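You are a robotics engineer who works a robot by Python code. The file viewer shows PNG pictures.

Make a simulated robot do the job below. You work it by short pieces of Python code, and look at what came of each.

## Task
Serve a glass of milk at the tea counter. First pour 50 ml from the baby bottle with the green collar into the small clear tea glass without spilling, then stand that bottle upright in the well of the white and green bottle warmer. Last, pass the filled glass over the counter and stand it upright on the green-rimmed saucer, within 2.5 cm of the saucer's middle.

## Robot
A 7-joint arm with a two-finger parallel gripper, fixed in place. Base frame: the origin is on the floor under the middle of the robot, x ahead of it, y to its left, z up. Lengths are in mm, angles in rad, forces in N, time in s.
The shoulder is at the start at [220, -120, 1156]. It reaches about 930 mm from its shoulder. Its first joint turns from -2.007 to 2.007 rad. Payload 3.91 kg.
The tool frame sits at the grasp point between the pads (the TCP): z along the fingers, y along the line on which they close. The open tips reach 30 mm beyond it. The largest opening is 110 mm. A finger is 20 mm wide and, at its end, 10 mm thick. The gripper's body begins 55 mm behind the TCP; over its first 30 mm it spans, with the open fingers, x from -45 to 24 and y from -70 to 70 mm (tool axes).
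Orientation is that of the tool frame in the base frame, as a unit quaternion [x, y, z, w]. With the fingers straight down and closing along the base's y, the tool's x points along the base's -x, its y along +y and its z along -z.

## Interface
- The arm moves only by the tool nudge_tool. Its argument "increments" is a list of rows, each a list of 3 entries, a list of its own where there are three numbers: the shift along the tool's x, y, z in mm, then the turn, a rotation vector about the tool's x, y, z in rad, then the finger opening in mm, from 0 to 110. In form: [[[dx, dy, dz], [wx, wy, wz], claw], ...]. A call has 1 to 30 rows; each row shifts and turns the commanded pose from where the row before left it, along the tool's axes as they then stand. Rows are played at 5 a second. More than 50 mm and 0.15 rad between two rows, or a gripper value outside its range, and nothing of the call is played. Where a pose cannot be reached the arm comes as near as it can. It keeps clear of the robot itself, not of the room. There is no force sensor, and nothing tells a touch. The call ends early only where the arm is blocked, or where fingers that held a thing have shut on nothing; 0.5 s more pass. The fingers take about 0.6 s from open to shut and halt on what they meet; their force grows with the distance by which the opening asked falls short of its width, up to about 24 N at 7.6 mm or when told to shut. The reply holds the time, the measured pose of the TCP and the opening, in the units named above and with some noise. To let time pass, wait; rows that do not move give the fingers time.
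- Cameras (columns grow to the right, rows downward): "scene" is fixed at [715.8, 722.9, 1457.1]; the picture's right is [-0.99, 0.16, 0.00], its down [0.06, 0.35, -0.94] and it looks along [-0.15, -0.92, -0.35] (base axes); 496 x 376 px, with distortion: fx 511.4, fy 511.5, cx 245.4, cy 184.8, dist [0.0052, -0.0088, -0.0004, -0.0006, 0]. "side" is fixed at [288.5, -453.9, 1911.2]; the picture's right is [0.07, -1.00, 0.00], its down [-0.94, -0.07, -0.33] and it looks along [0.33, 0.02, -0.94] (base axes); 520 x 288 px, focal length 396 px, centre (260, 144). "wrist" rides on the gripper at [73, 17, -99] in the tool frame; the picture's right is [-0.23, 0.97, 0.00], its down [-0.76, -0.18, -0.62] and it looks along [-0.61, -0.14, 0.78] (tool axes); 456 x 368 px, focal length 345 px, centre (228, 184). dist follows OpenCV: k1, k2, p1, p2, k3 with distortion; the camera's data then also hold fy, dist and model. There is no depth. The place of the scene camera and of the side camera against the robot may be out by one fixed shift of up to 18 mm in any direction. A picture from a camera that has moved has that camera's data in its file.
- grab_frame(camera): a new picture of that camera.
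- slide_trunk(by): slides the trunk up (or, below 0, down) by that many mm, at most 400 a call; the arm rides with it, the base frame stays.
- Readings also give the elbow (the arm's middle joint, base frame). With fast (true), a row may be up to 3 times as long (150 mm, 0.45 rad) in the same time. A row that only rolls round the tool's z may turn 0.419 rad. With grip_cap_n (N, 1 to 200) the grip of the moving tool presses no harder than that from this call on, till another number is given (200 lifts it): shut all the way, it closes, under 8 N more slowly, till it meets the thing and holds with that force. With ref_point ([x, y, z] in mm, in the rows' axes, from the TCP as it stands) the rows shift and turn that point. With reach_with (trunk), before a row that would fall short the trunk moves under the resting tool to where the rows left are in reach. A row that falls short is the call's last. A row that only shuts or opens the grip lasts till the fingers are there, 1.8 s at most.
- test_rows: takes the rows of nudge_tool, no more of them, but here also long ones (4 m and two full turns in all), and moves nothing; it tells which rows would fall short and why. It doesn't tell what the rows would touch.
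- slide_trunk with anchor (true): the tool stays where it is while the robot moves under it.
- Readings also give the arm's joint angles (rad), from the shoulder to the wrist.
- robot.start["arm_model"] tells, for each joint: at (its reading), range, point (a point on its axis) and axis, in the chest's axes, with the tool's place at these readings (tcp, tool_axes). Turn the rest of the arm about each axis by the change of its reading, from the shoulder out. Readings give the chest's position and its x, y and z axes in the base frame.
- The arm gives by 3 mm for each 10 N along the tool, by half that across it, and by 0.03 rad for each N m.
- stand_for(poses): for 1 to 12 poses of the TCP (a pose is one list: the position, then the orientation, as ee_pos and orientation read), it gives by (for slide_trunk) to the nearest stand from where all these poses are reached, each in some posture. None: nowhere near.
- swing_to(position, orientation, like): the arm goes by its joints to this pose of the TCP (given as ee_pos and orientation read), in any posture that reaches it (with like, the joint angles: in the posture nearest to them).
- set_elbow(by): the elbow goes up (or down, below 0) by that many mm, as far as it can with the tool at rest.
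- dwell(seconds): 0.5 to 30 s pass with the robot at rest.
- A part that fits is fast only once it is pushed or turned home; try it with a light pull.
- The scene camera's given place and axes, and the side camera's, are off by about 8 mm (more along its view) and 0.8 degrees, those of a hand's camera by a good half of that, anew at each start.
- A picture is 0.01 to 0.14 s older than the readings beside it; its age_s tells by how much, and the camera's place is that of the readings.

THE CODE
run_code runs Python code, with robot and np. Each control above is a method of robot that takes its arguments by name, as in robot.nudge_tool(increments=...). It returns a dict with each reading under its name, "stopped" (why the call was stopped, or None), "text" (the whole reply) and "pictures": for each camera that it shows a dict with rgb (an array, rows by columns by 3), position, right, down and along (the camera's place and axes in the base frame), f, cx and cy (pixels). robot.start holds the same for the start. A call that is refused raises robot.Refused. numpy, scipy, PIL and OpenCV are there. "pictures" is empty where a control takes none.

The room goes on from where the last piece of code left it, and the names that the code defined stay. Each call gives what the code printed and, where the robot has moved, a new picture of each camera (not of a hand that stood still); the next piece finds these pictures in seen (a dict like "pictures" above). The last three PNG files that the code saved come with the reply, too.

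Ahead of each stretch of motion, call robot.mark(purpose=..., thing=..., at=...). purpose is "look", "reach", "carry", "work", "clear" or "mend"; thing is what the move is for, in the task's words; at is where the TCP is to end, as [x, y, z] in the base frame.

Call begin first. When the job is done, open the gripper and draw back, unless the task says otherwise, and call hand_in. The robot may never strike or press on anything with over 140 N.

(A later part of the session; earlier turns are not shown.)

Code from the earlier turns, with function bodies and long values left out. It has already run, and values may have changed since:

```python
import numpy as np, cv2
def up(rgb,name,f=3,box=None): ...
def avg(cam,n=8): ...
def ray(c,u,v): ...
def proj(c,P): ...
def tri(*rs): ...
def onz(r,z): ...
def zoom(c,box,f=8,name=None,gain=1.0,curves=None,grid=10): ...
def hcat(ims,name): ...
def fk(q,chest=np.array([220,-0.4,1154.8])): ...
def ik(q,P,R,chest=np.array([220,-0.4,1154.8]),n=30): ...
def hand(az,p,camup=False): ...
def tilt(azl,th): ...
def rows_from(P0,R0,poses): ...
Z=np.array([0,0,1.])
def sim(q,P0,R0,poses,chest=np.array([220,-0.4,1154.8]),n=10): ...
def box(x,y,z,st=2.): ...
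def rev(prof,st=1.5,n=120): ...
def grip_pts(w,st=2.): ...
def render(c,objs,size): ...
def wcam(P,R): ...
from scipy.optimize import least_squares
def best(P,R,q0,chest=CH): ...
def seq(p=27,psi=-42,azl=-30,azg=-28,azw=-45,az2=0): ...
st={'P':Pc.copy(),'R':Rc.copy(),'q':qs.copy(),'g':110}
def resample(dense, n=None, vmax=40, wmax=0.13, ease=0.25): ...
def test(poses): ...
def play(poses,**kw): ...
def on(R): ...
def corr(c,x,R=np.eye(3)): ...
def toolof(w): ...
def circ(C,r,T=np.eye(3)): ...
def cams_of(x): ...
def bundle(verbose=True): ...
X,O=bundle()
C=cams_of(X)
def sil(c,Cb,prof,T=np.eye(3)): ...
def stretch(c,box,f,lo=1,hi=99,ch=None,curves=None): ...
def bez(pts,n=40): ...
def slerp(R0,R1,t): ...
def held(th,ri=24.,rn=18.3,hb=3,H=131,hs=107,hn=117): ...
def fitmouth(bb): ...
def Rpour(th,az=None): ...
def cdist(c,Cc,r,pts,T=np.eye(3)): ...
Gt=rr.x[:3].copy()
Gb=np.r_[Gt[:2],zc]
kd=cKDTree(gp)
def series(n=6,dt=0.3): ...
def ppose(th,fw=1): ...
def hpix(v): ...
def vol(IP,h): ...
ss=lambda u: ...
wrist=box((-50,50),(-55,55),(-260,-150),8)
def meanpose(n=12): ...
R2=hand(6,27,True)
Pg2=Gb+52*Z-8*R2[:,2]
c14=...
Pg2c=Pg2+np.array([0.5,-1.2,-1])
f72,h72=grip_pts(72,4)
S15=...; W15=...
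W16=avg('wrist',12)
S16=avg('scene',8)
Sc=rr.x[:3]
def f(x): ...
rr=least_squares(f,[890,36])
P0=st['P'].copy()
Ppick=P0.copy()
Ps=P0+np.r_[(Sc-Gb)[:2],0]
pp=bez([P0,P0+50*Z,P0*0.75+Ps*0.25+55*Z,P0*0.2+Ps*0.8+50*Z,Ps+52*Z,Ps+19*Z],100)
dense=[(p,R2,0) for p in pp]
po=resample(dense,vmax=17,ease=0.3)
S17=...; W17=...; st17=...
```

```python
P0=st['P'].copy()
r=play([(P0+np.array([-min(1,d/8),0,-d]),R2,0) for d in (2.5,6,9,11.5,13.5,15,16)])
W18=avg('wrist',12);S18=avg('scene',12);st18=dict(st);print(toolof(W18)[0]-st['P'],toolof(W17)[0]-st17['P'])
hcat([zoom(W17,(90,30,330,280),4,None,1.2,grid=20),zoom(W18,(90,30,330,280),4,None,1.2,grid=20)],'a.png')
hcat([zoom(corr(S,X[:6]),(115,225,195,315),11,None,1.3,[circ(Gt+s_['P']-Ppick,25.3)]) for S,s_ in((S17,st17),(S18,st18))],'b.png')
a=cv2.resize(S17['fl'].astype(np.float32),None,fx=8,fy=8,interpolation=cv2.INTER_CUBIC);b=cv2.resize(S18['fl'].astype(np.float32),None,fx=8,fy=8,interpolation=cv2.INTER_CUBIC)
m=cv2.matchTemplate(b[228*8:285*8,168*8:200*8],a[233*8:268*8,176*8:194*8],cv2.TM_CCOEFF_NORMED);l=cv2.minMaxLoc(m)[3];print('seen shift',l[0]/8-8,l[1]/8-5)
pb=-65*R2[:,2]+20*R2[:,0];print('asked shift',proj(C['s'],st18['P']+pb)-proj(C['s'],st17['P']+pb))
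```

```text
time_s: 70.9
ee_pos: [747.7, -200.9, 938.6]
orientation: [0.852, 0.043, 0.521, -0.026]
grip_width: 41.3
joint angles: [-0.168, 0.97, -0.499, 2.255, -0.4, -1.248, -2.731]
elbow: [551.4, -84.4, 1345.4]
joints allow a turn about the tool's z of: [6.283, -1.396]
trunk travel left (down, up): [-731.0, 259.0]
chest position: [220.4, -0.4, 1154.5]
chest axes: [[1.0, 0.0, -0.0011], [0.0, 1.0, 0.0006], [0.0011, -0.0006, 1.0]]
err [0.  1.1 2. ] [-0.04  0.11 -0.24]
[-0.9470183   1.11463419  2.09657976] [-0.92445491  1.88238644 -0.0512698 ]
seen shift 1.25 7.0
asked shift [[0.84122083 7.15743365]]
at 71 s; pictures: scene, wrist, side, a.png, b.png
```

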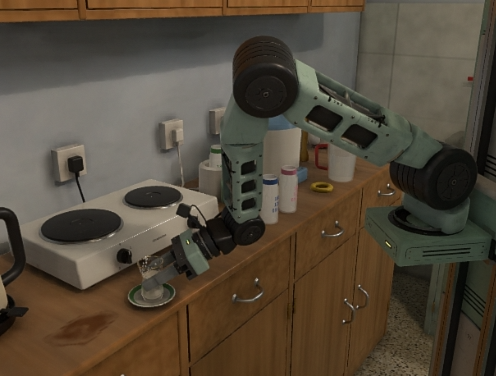

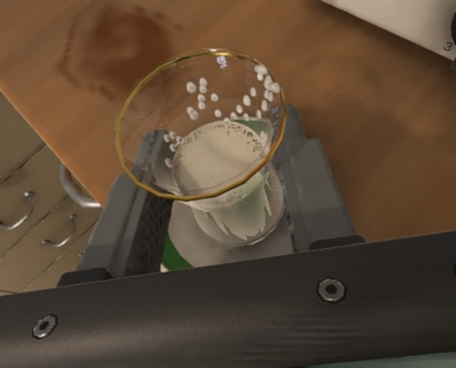

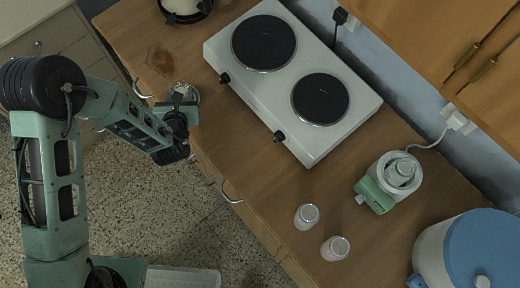

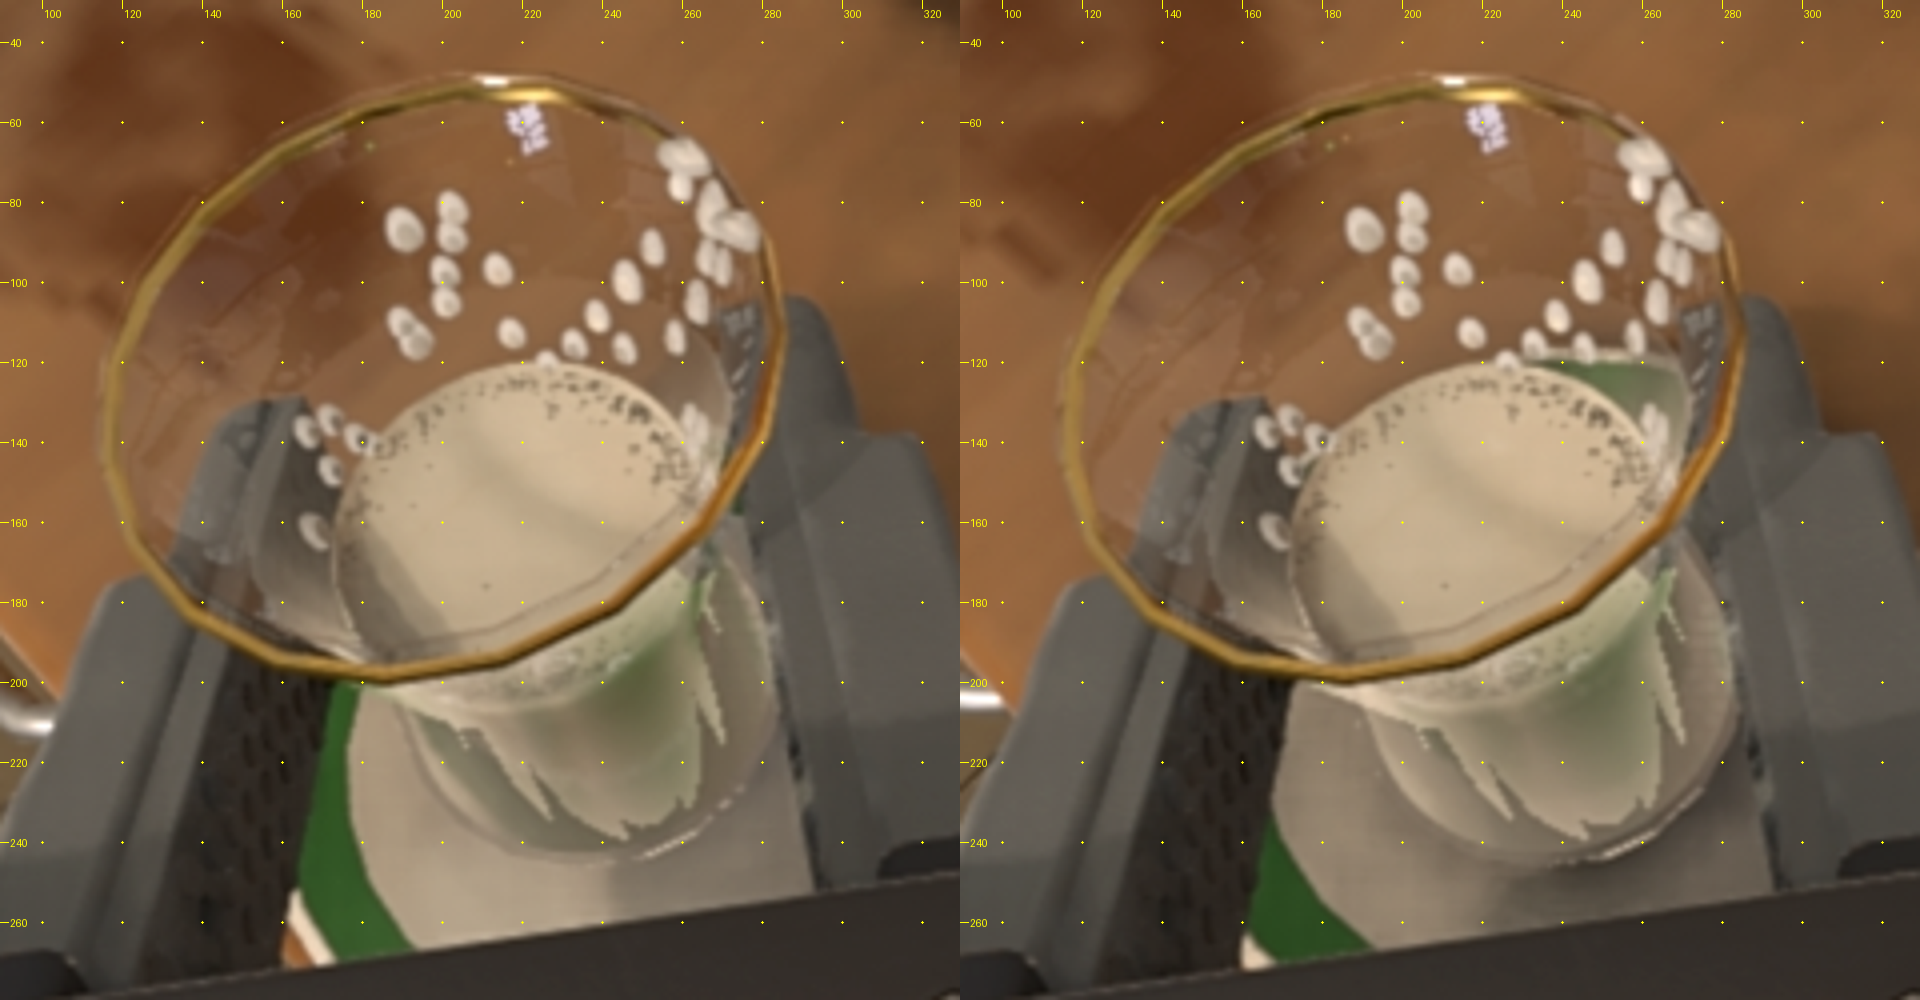

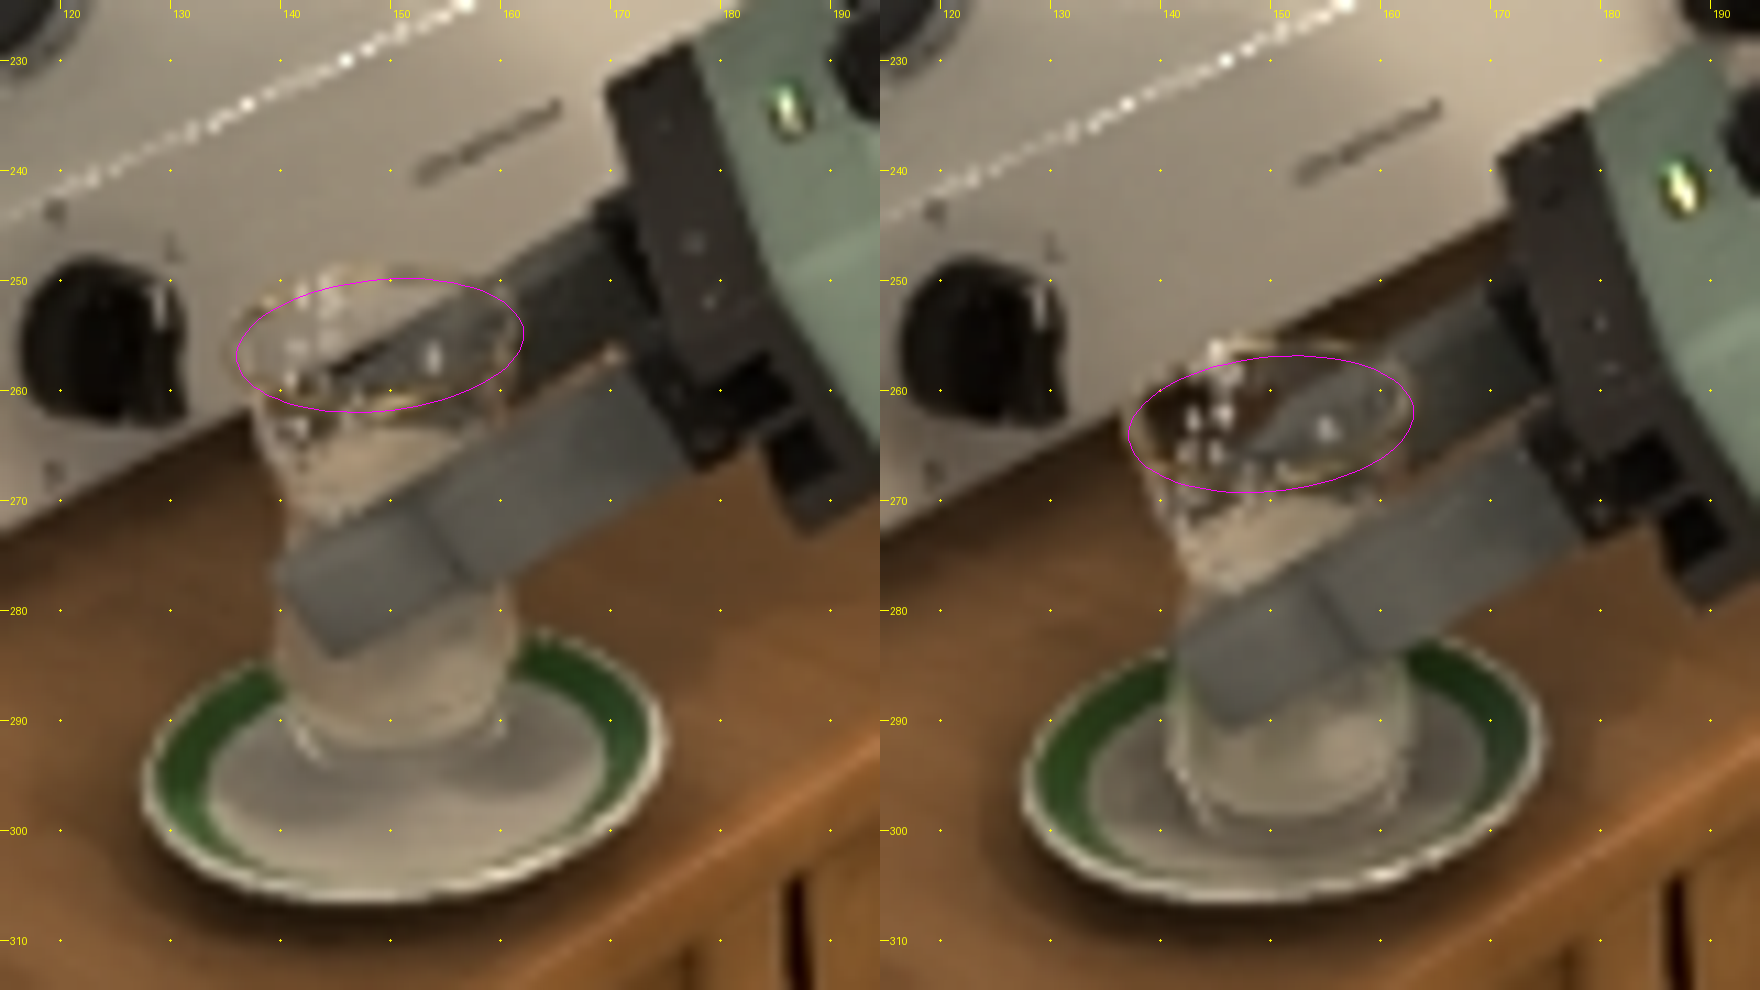

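```python
P0=st['P'].copy();Pe=P0-105*R2[:,2]+55*Z
pp=bez([P0,P0-65*R2[:,2]+5*Z,Pe]);po=resample([(p,R2,80) for p in pp],vmax=22,ease=0.3)
po=[(P0,R2,80)]+po
if 'every row' in test(po):
    robot.mark(purpose='clear',thing='filled tea glass',at=Pe.round().tolist())
    r=play(po)
    S19=avg('scene',20);D19=avg('side',16);W19=avg('wrist',12)
    zoom(W19,(60,0,400,270),4,'a.png',1.3,grid=20)
    hcat([zoom(S19,(115,225,195,315),11,None,1.3),zoom(D19,(150,60,220,130),11,None,1.5)],'b.png')
    hcat([zoom(S19,(170,130,330,300),5,None,1.3,grid=0),zoom(D19,(190,100,440,280),4,None,1.4,grid=0)],'c.png')
```

```text
11 rows, max 20.1 0.0
would fall short: row 10 (row 10: joint 4 at its end (1 is at the shoulder); short by 8.0 mm and 0.0 rad; the last pose is in reach with the trunk moved by 50.0 mm; with reach_with the robot looks for a place from which the rows are in reach)
at 71 s; pictures: scene, wrist, side
```

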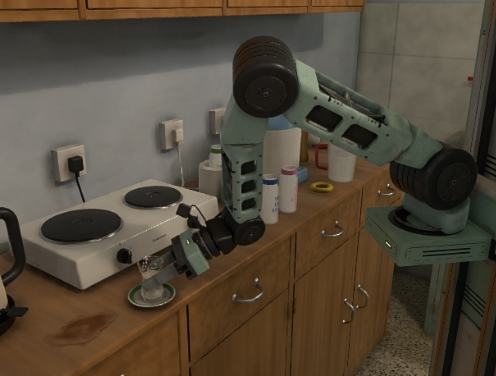

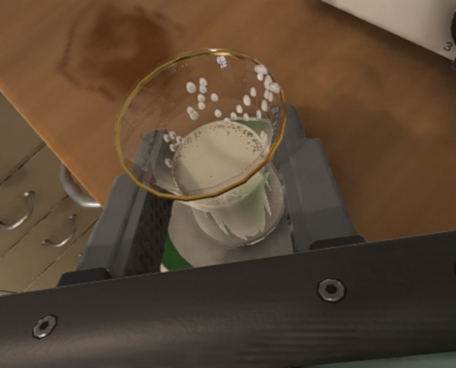

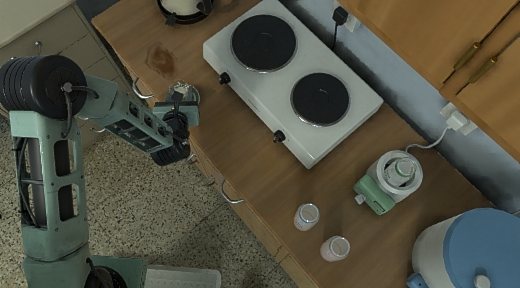

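```python
P0=st['P'].copy();Pe=P0-80*R2[:,2]+100*Z
pp=bez([P0,P0-65*R2[:,2]+5*Z,Pe]);po=resample([(p,R2,80) for p in pp],vmax=24,ease=0.3)
po=[(P0,R2,80)]+po
if 'every row' in test(po):
    robot.mark(purpose='clear',thing='filled tea glass',at=Pe.round().tolist())
    r=play(po)
    S19=avg('scene',20);D19=avg('side',16);W19=avg('wrist',12)
    zoom(W19,(60,0,400,270),4,'a.png',1.3,grid=20)
    hcat([zoom(S19,(115,225,195,315),11,None,1.3),zoom(D19,(150,60,220,130),11,None,1.5)],'b.png')
    hcat([zoom(S19,(170,130,330,300),5,None,1.3,grid=0),zoom(D19,(190,100,440,280),4,None,1.4,grid=0)],'c.png')
```

```text
11 rows, max 22.7 0.0
every row is in reach
time_s: 74.2
ee_pos: [677.3, -208.0, 1074.6]
orientation: [0.852, 0.044, 0.52, -0.027]
grip_width: 80.7
joint angles: [-0.304, 0.534, -0.763, 2.522, -0.658, -1.114, -2.676]
elbow: [434.2, -80.5, 1469.5]
joints allow a turn about the tool's z of: [6.283, -1.571]
trunk travel left (down, up): [-731.0, 259.0]
chest position: [220.2, -0.4, 1154.5]
chest axes: [[1.0, 0.0, -0.0009], [0.0, 1.0, 0.0005], [0.0009, -0.0005, 1.0]]
err [0.5 1.5 1.6] [-0.01  0.21 -0.08]
at 74 s; pictures: scene, wrist, side, a.png, b.png, c.png
```

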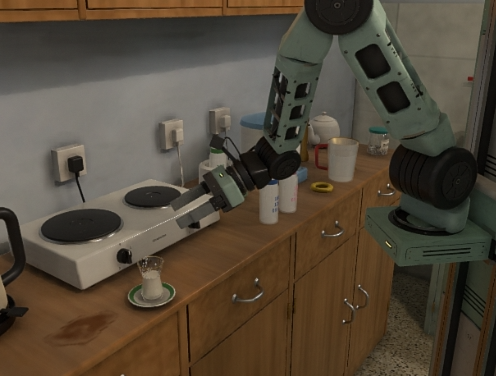

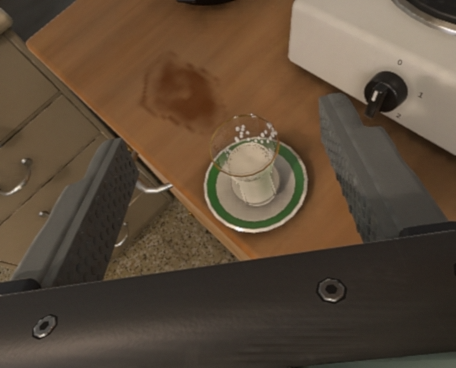

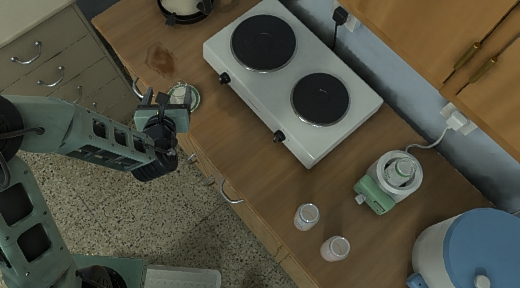

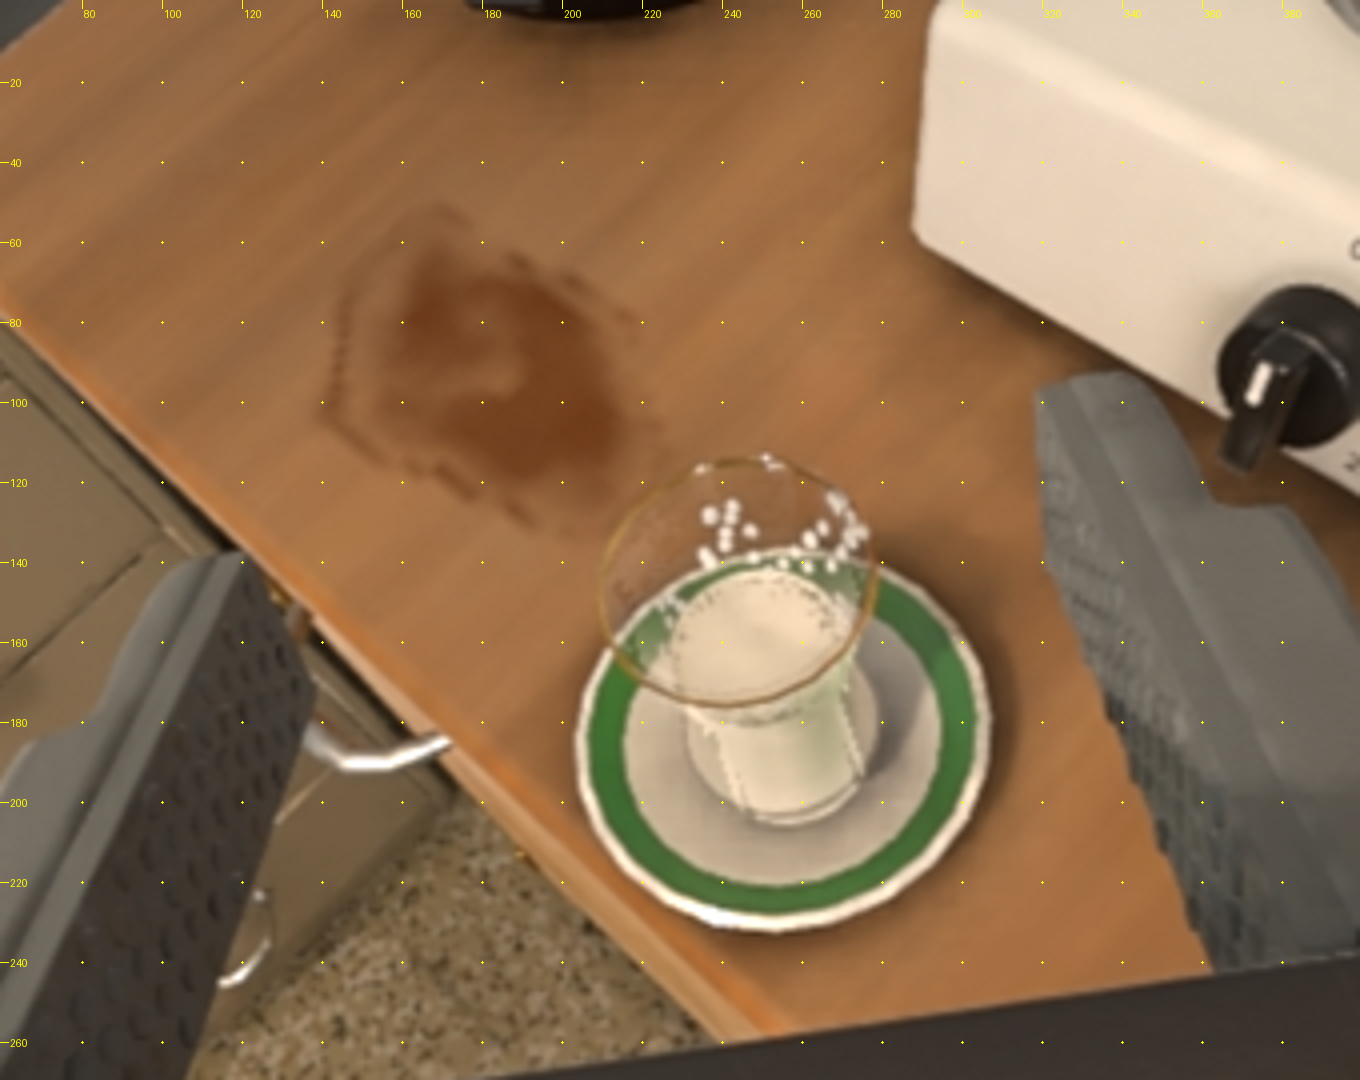

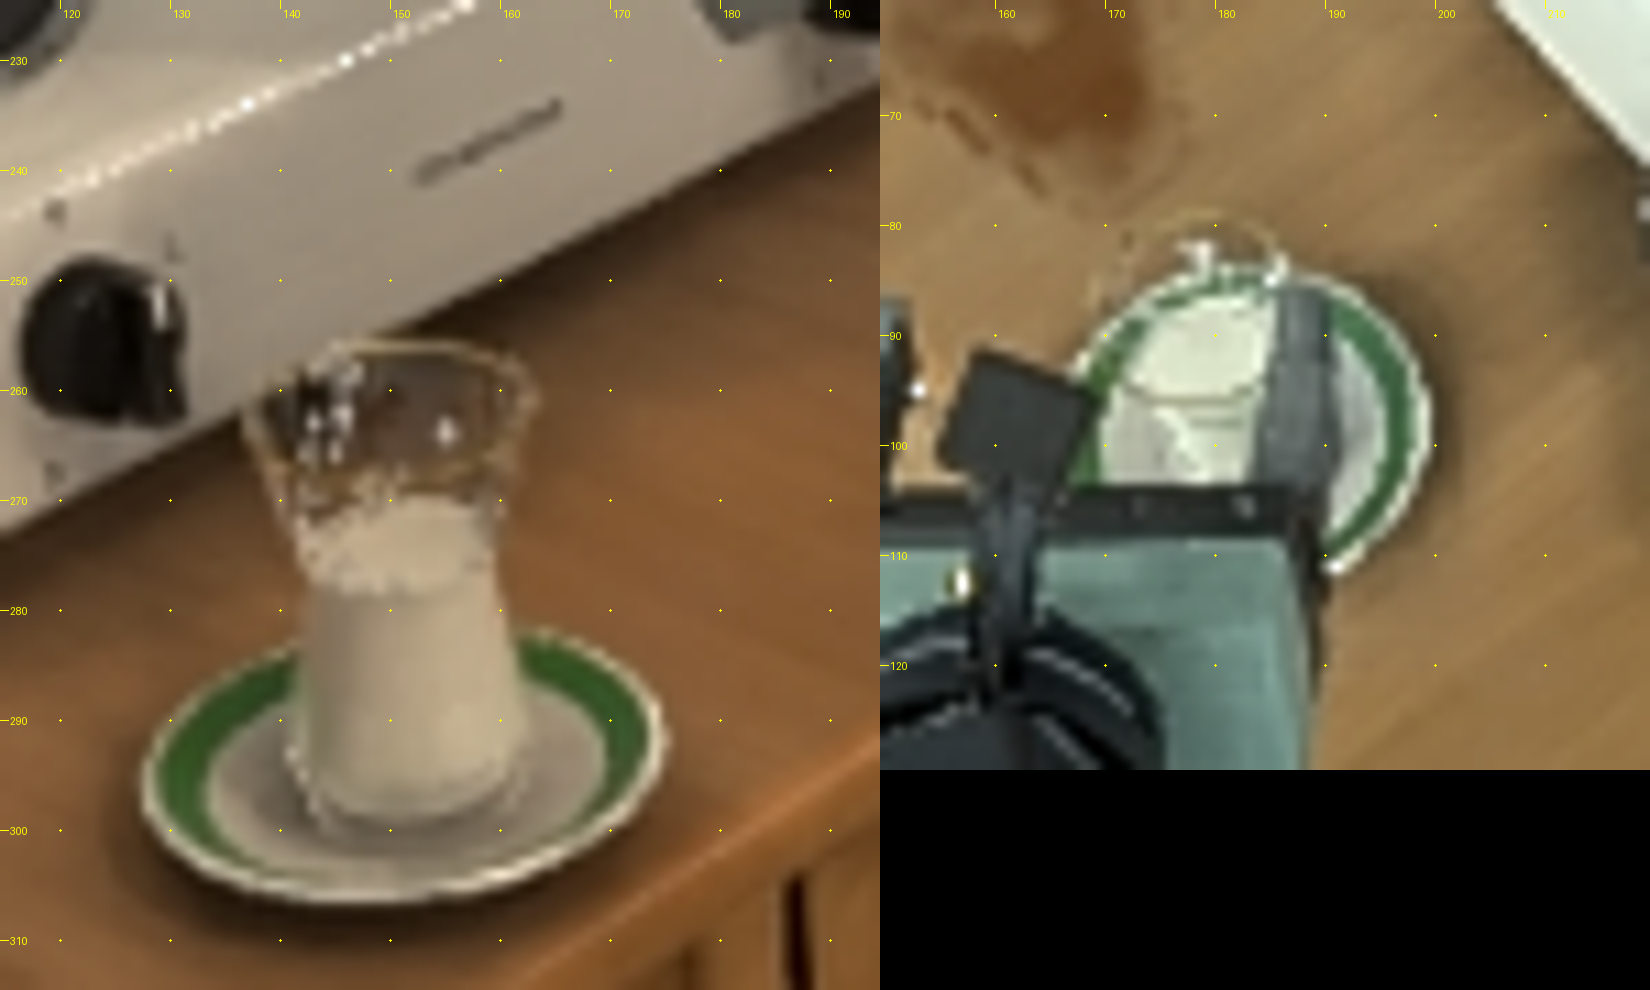

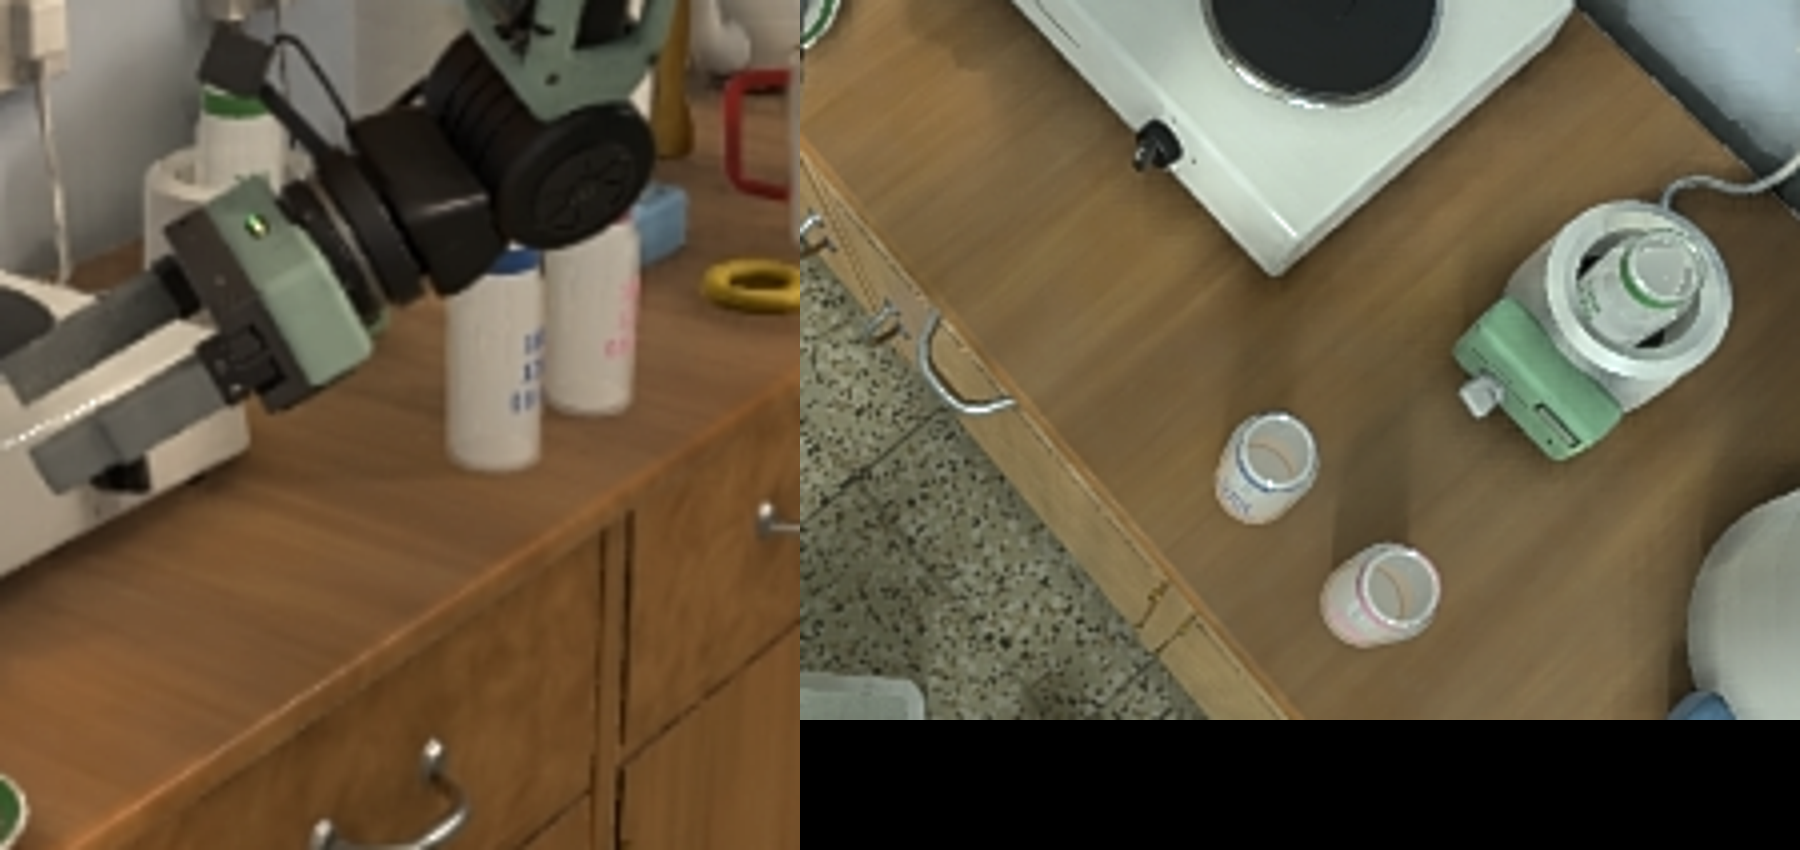

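Request:
hand_in()

```text
Handed in.
```

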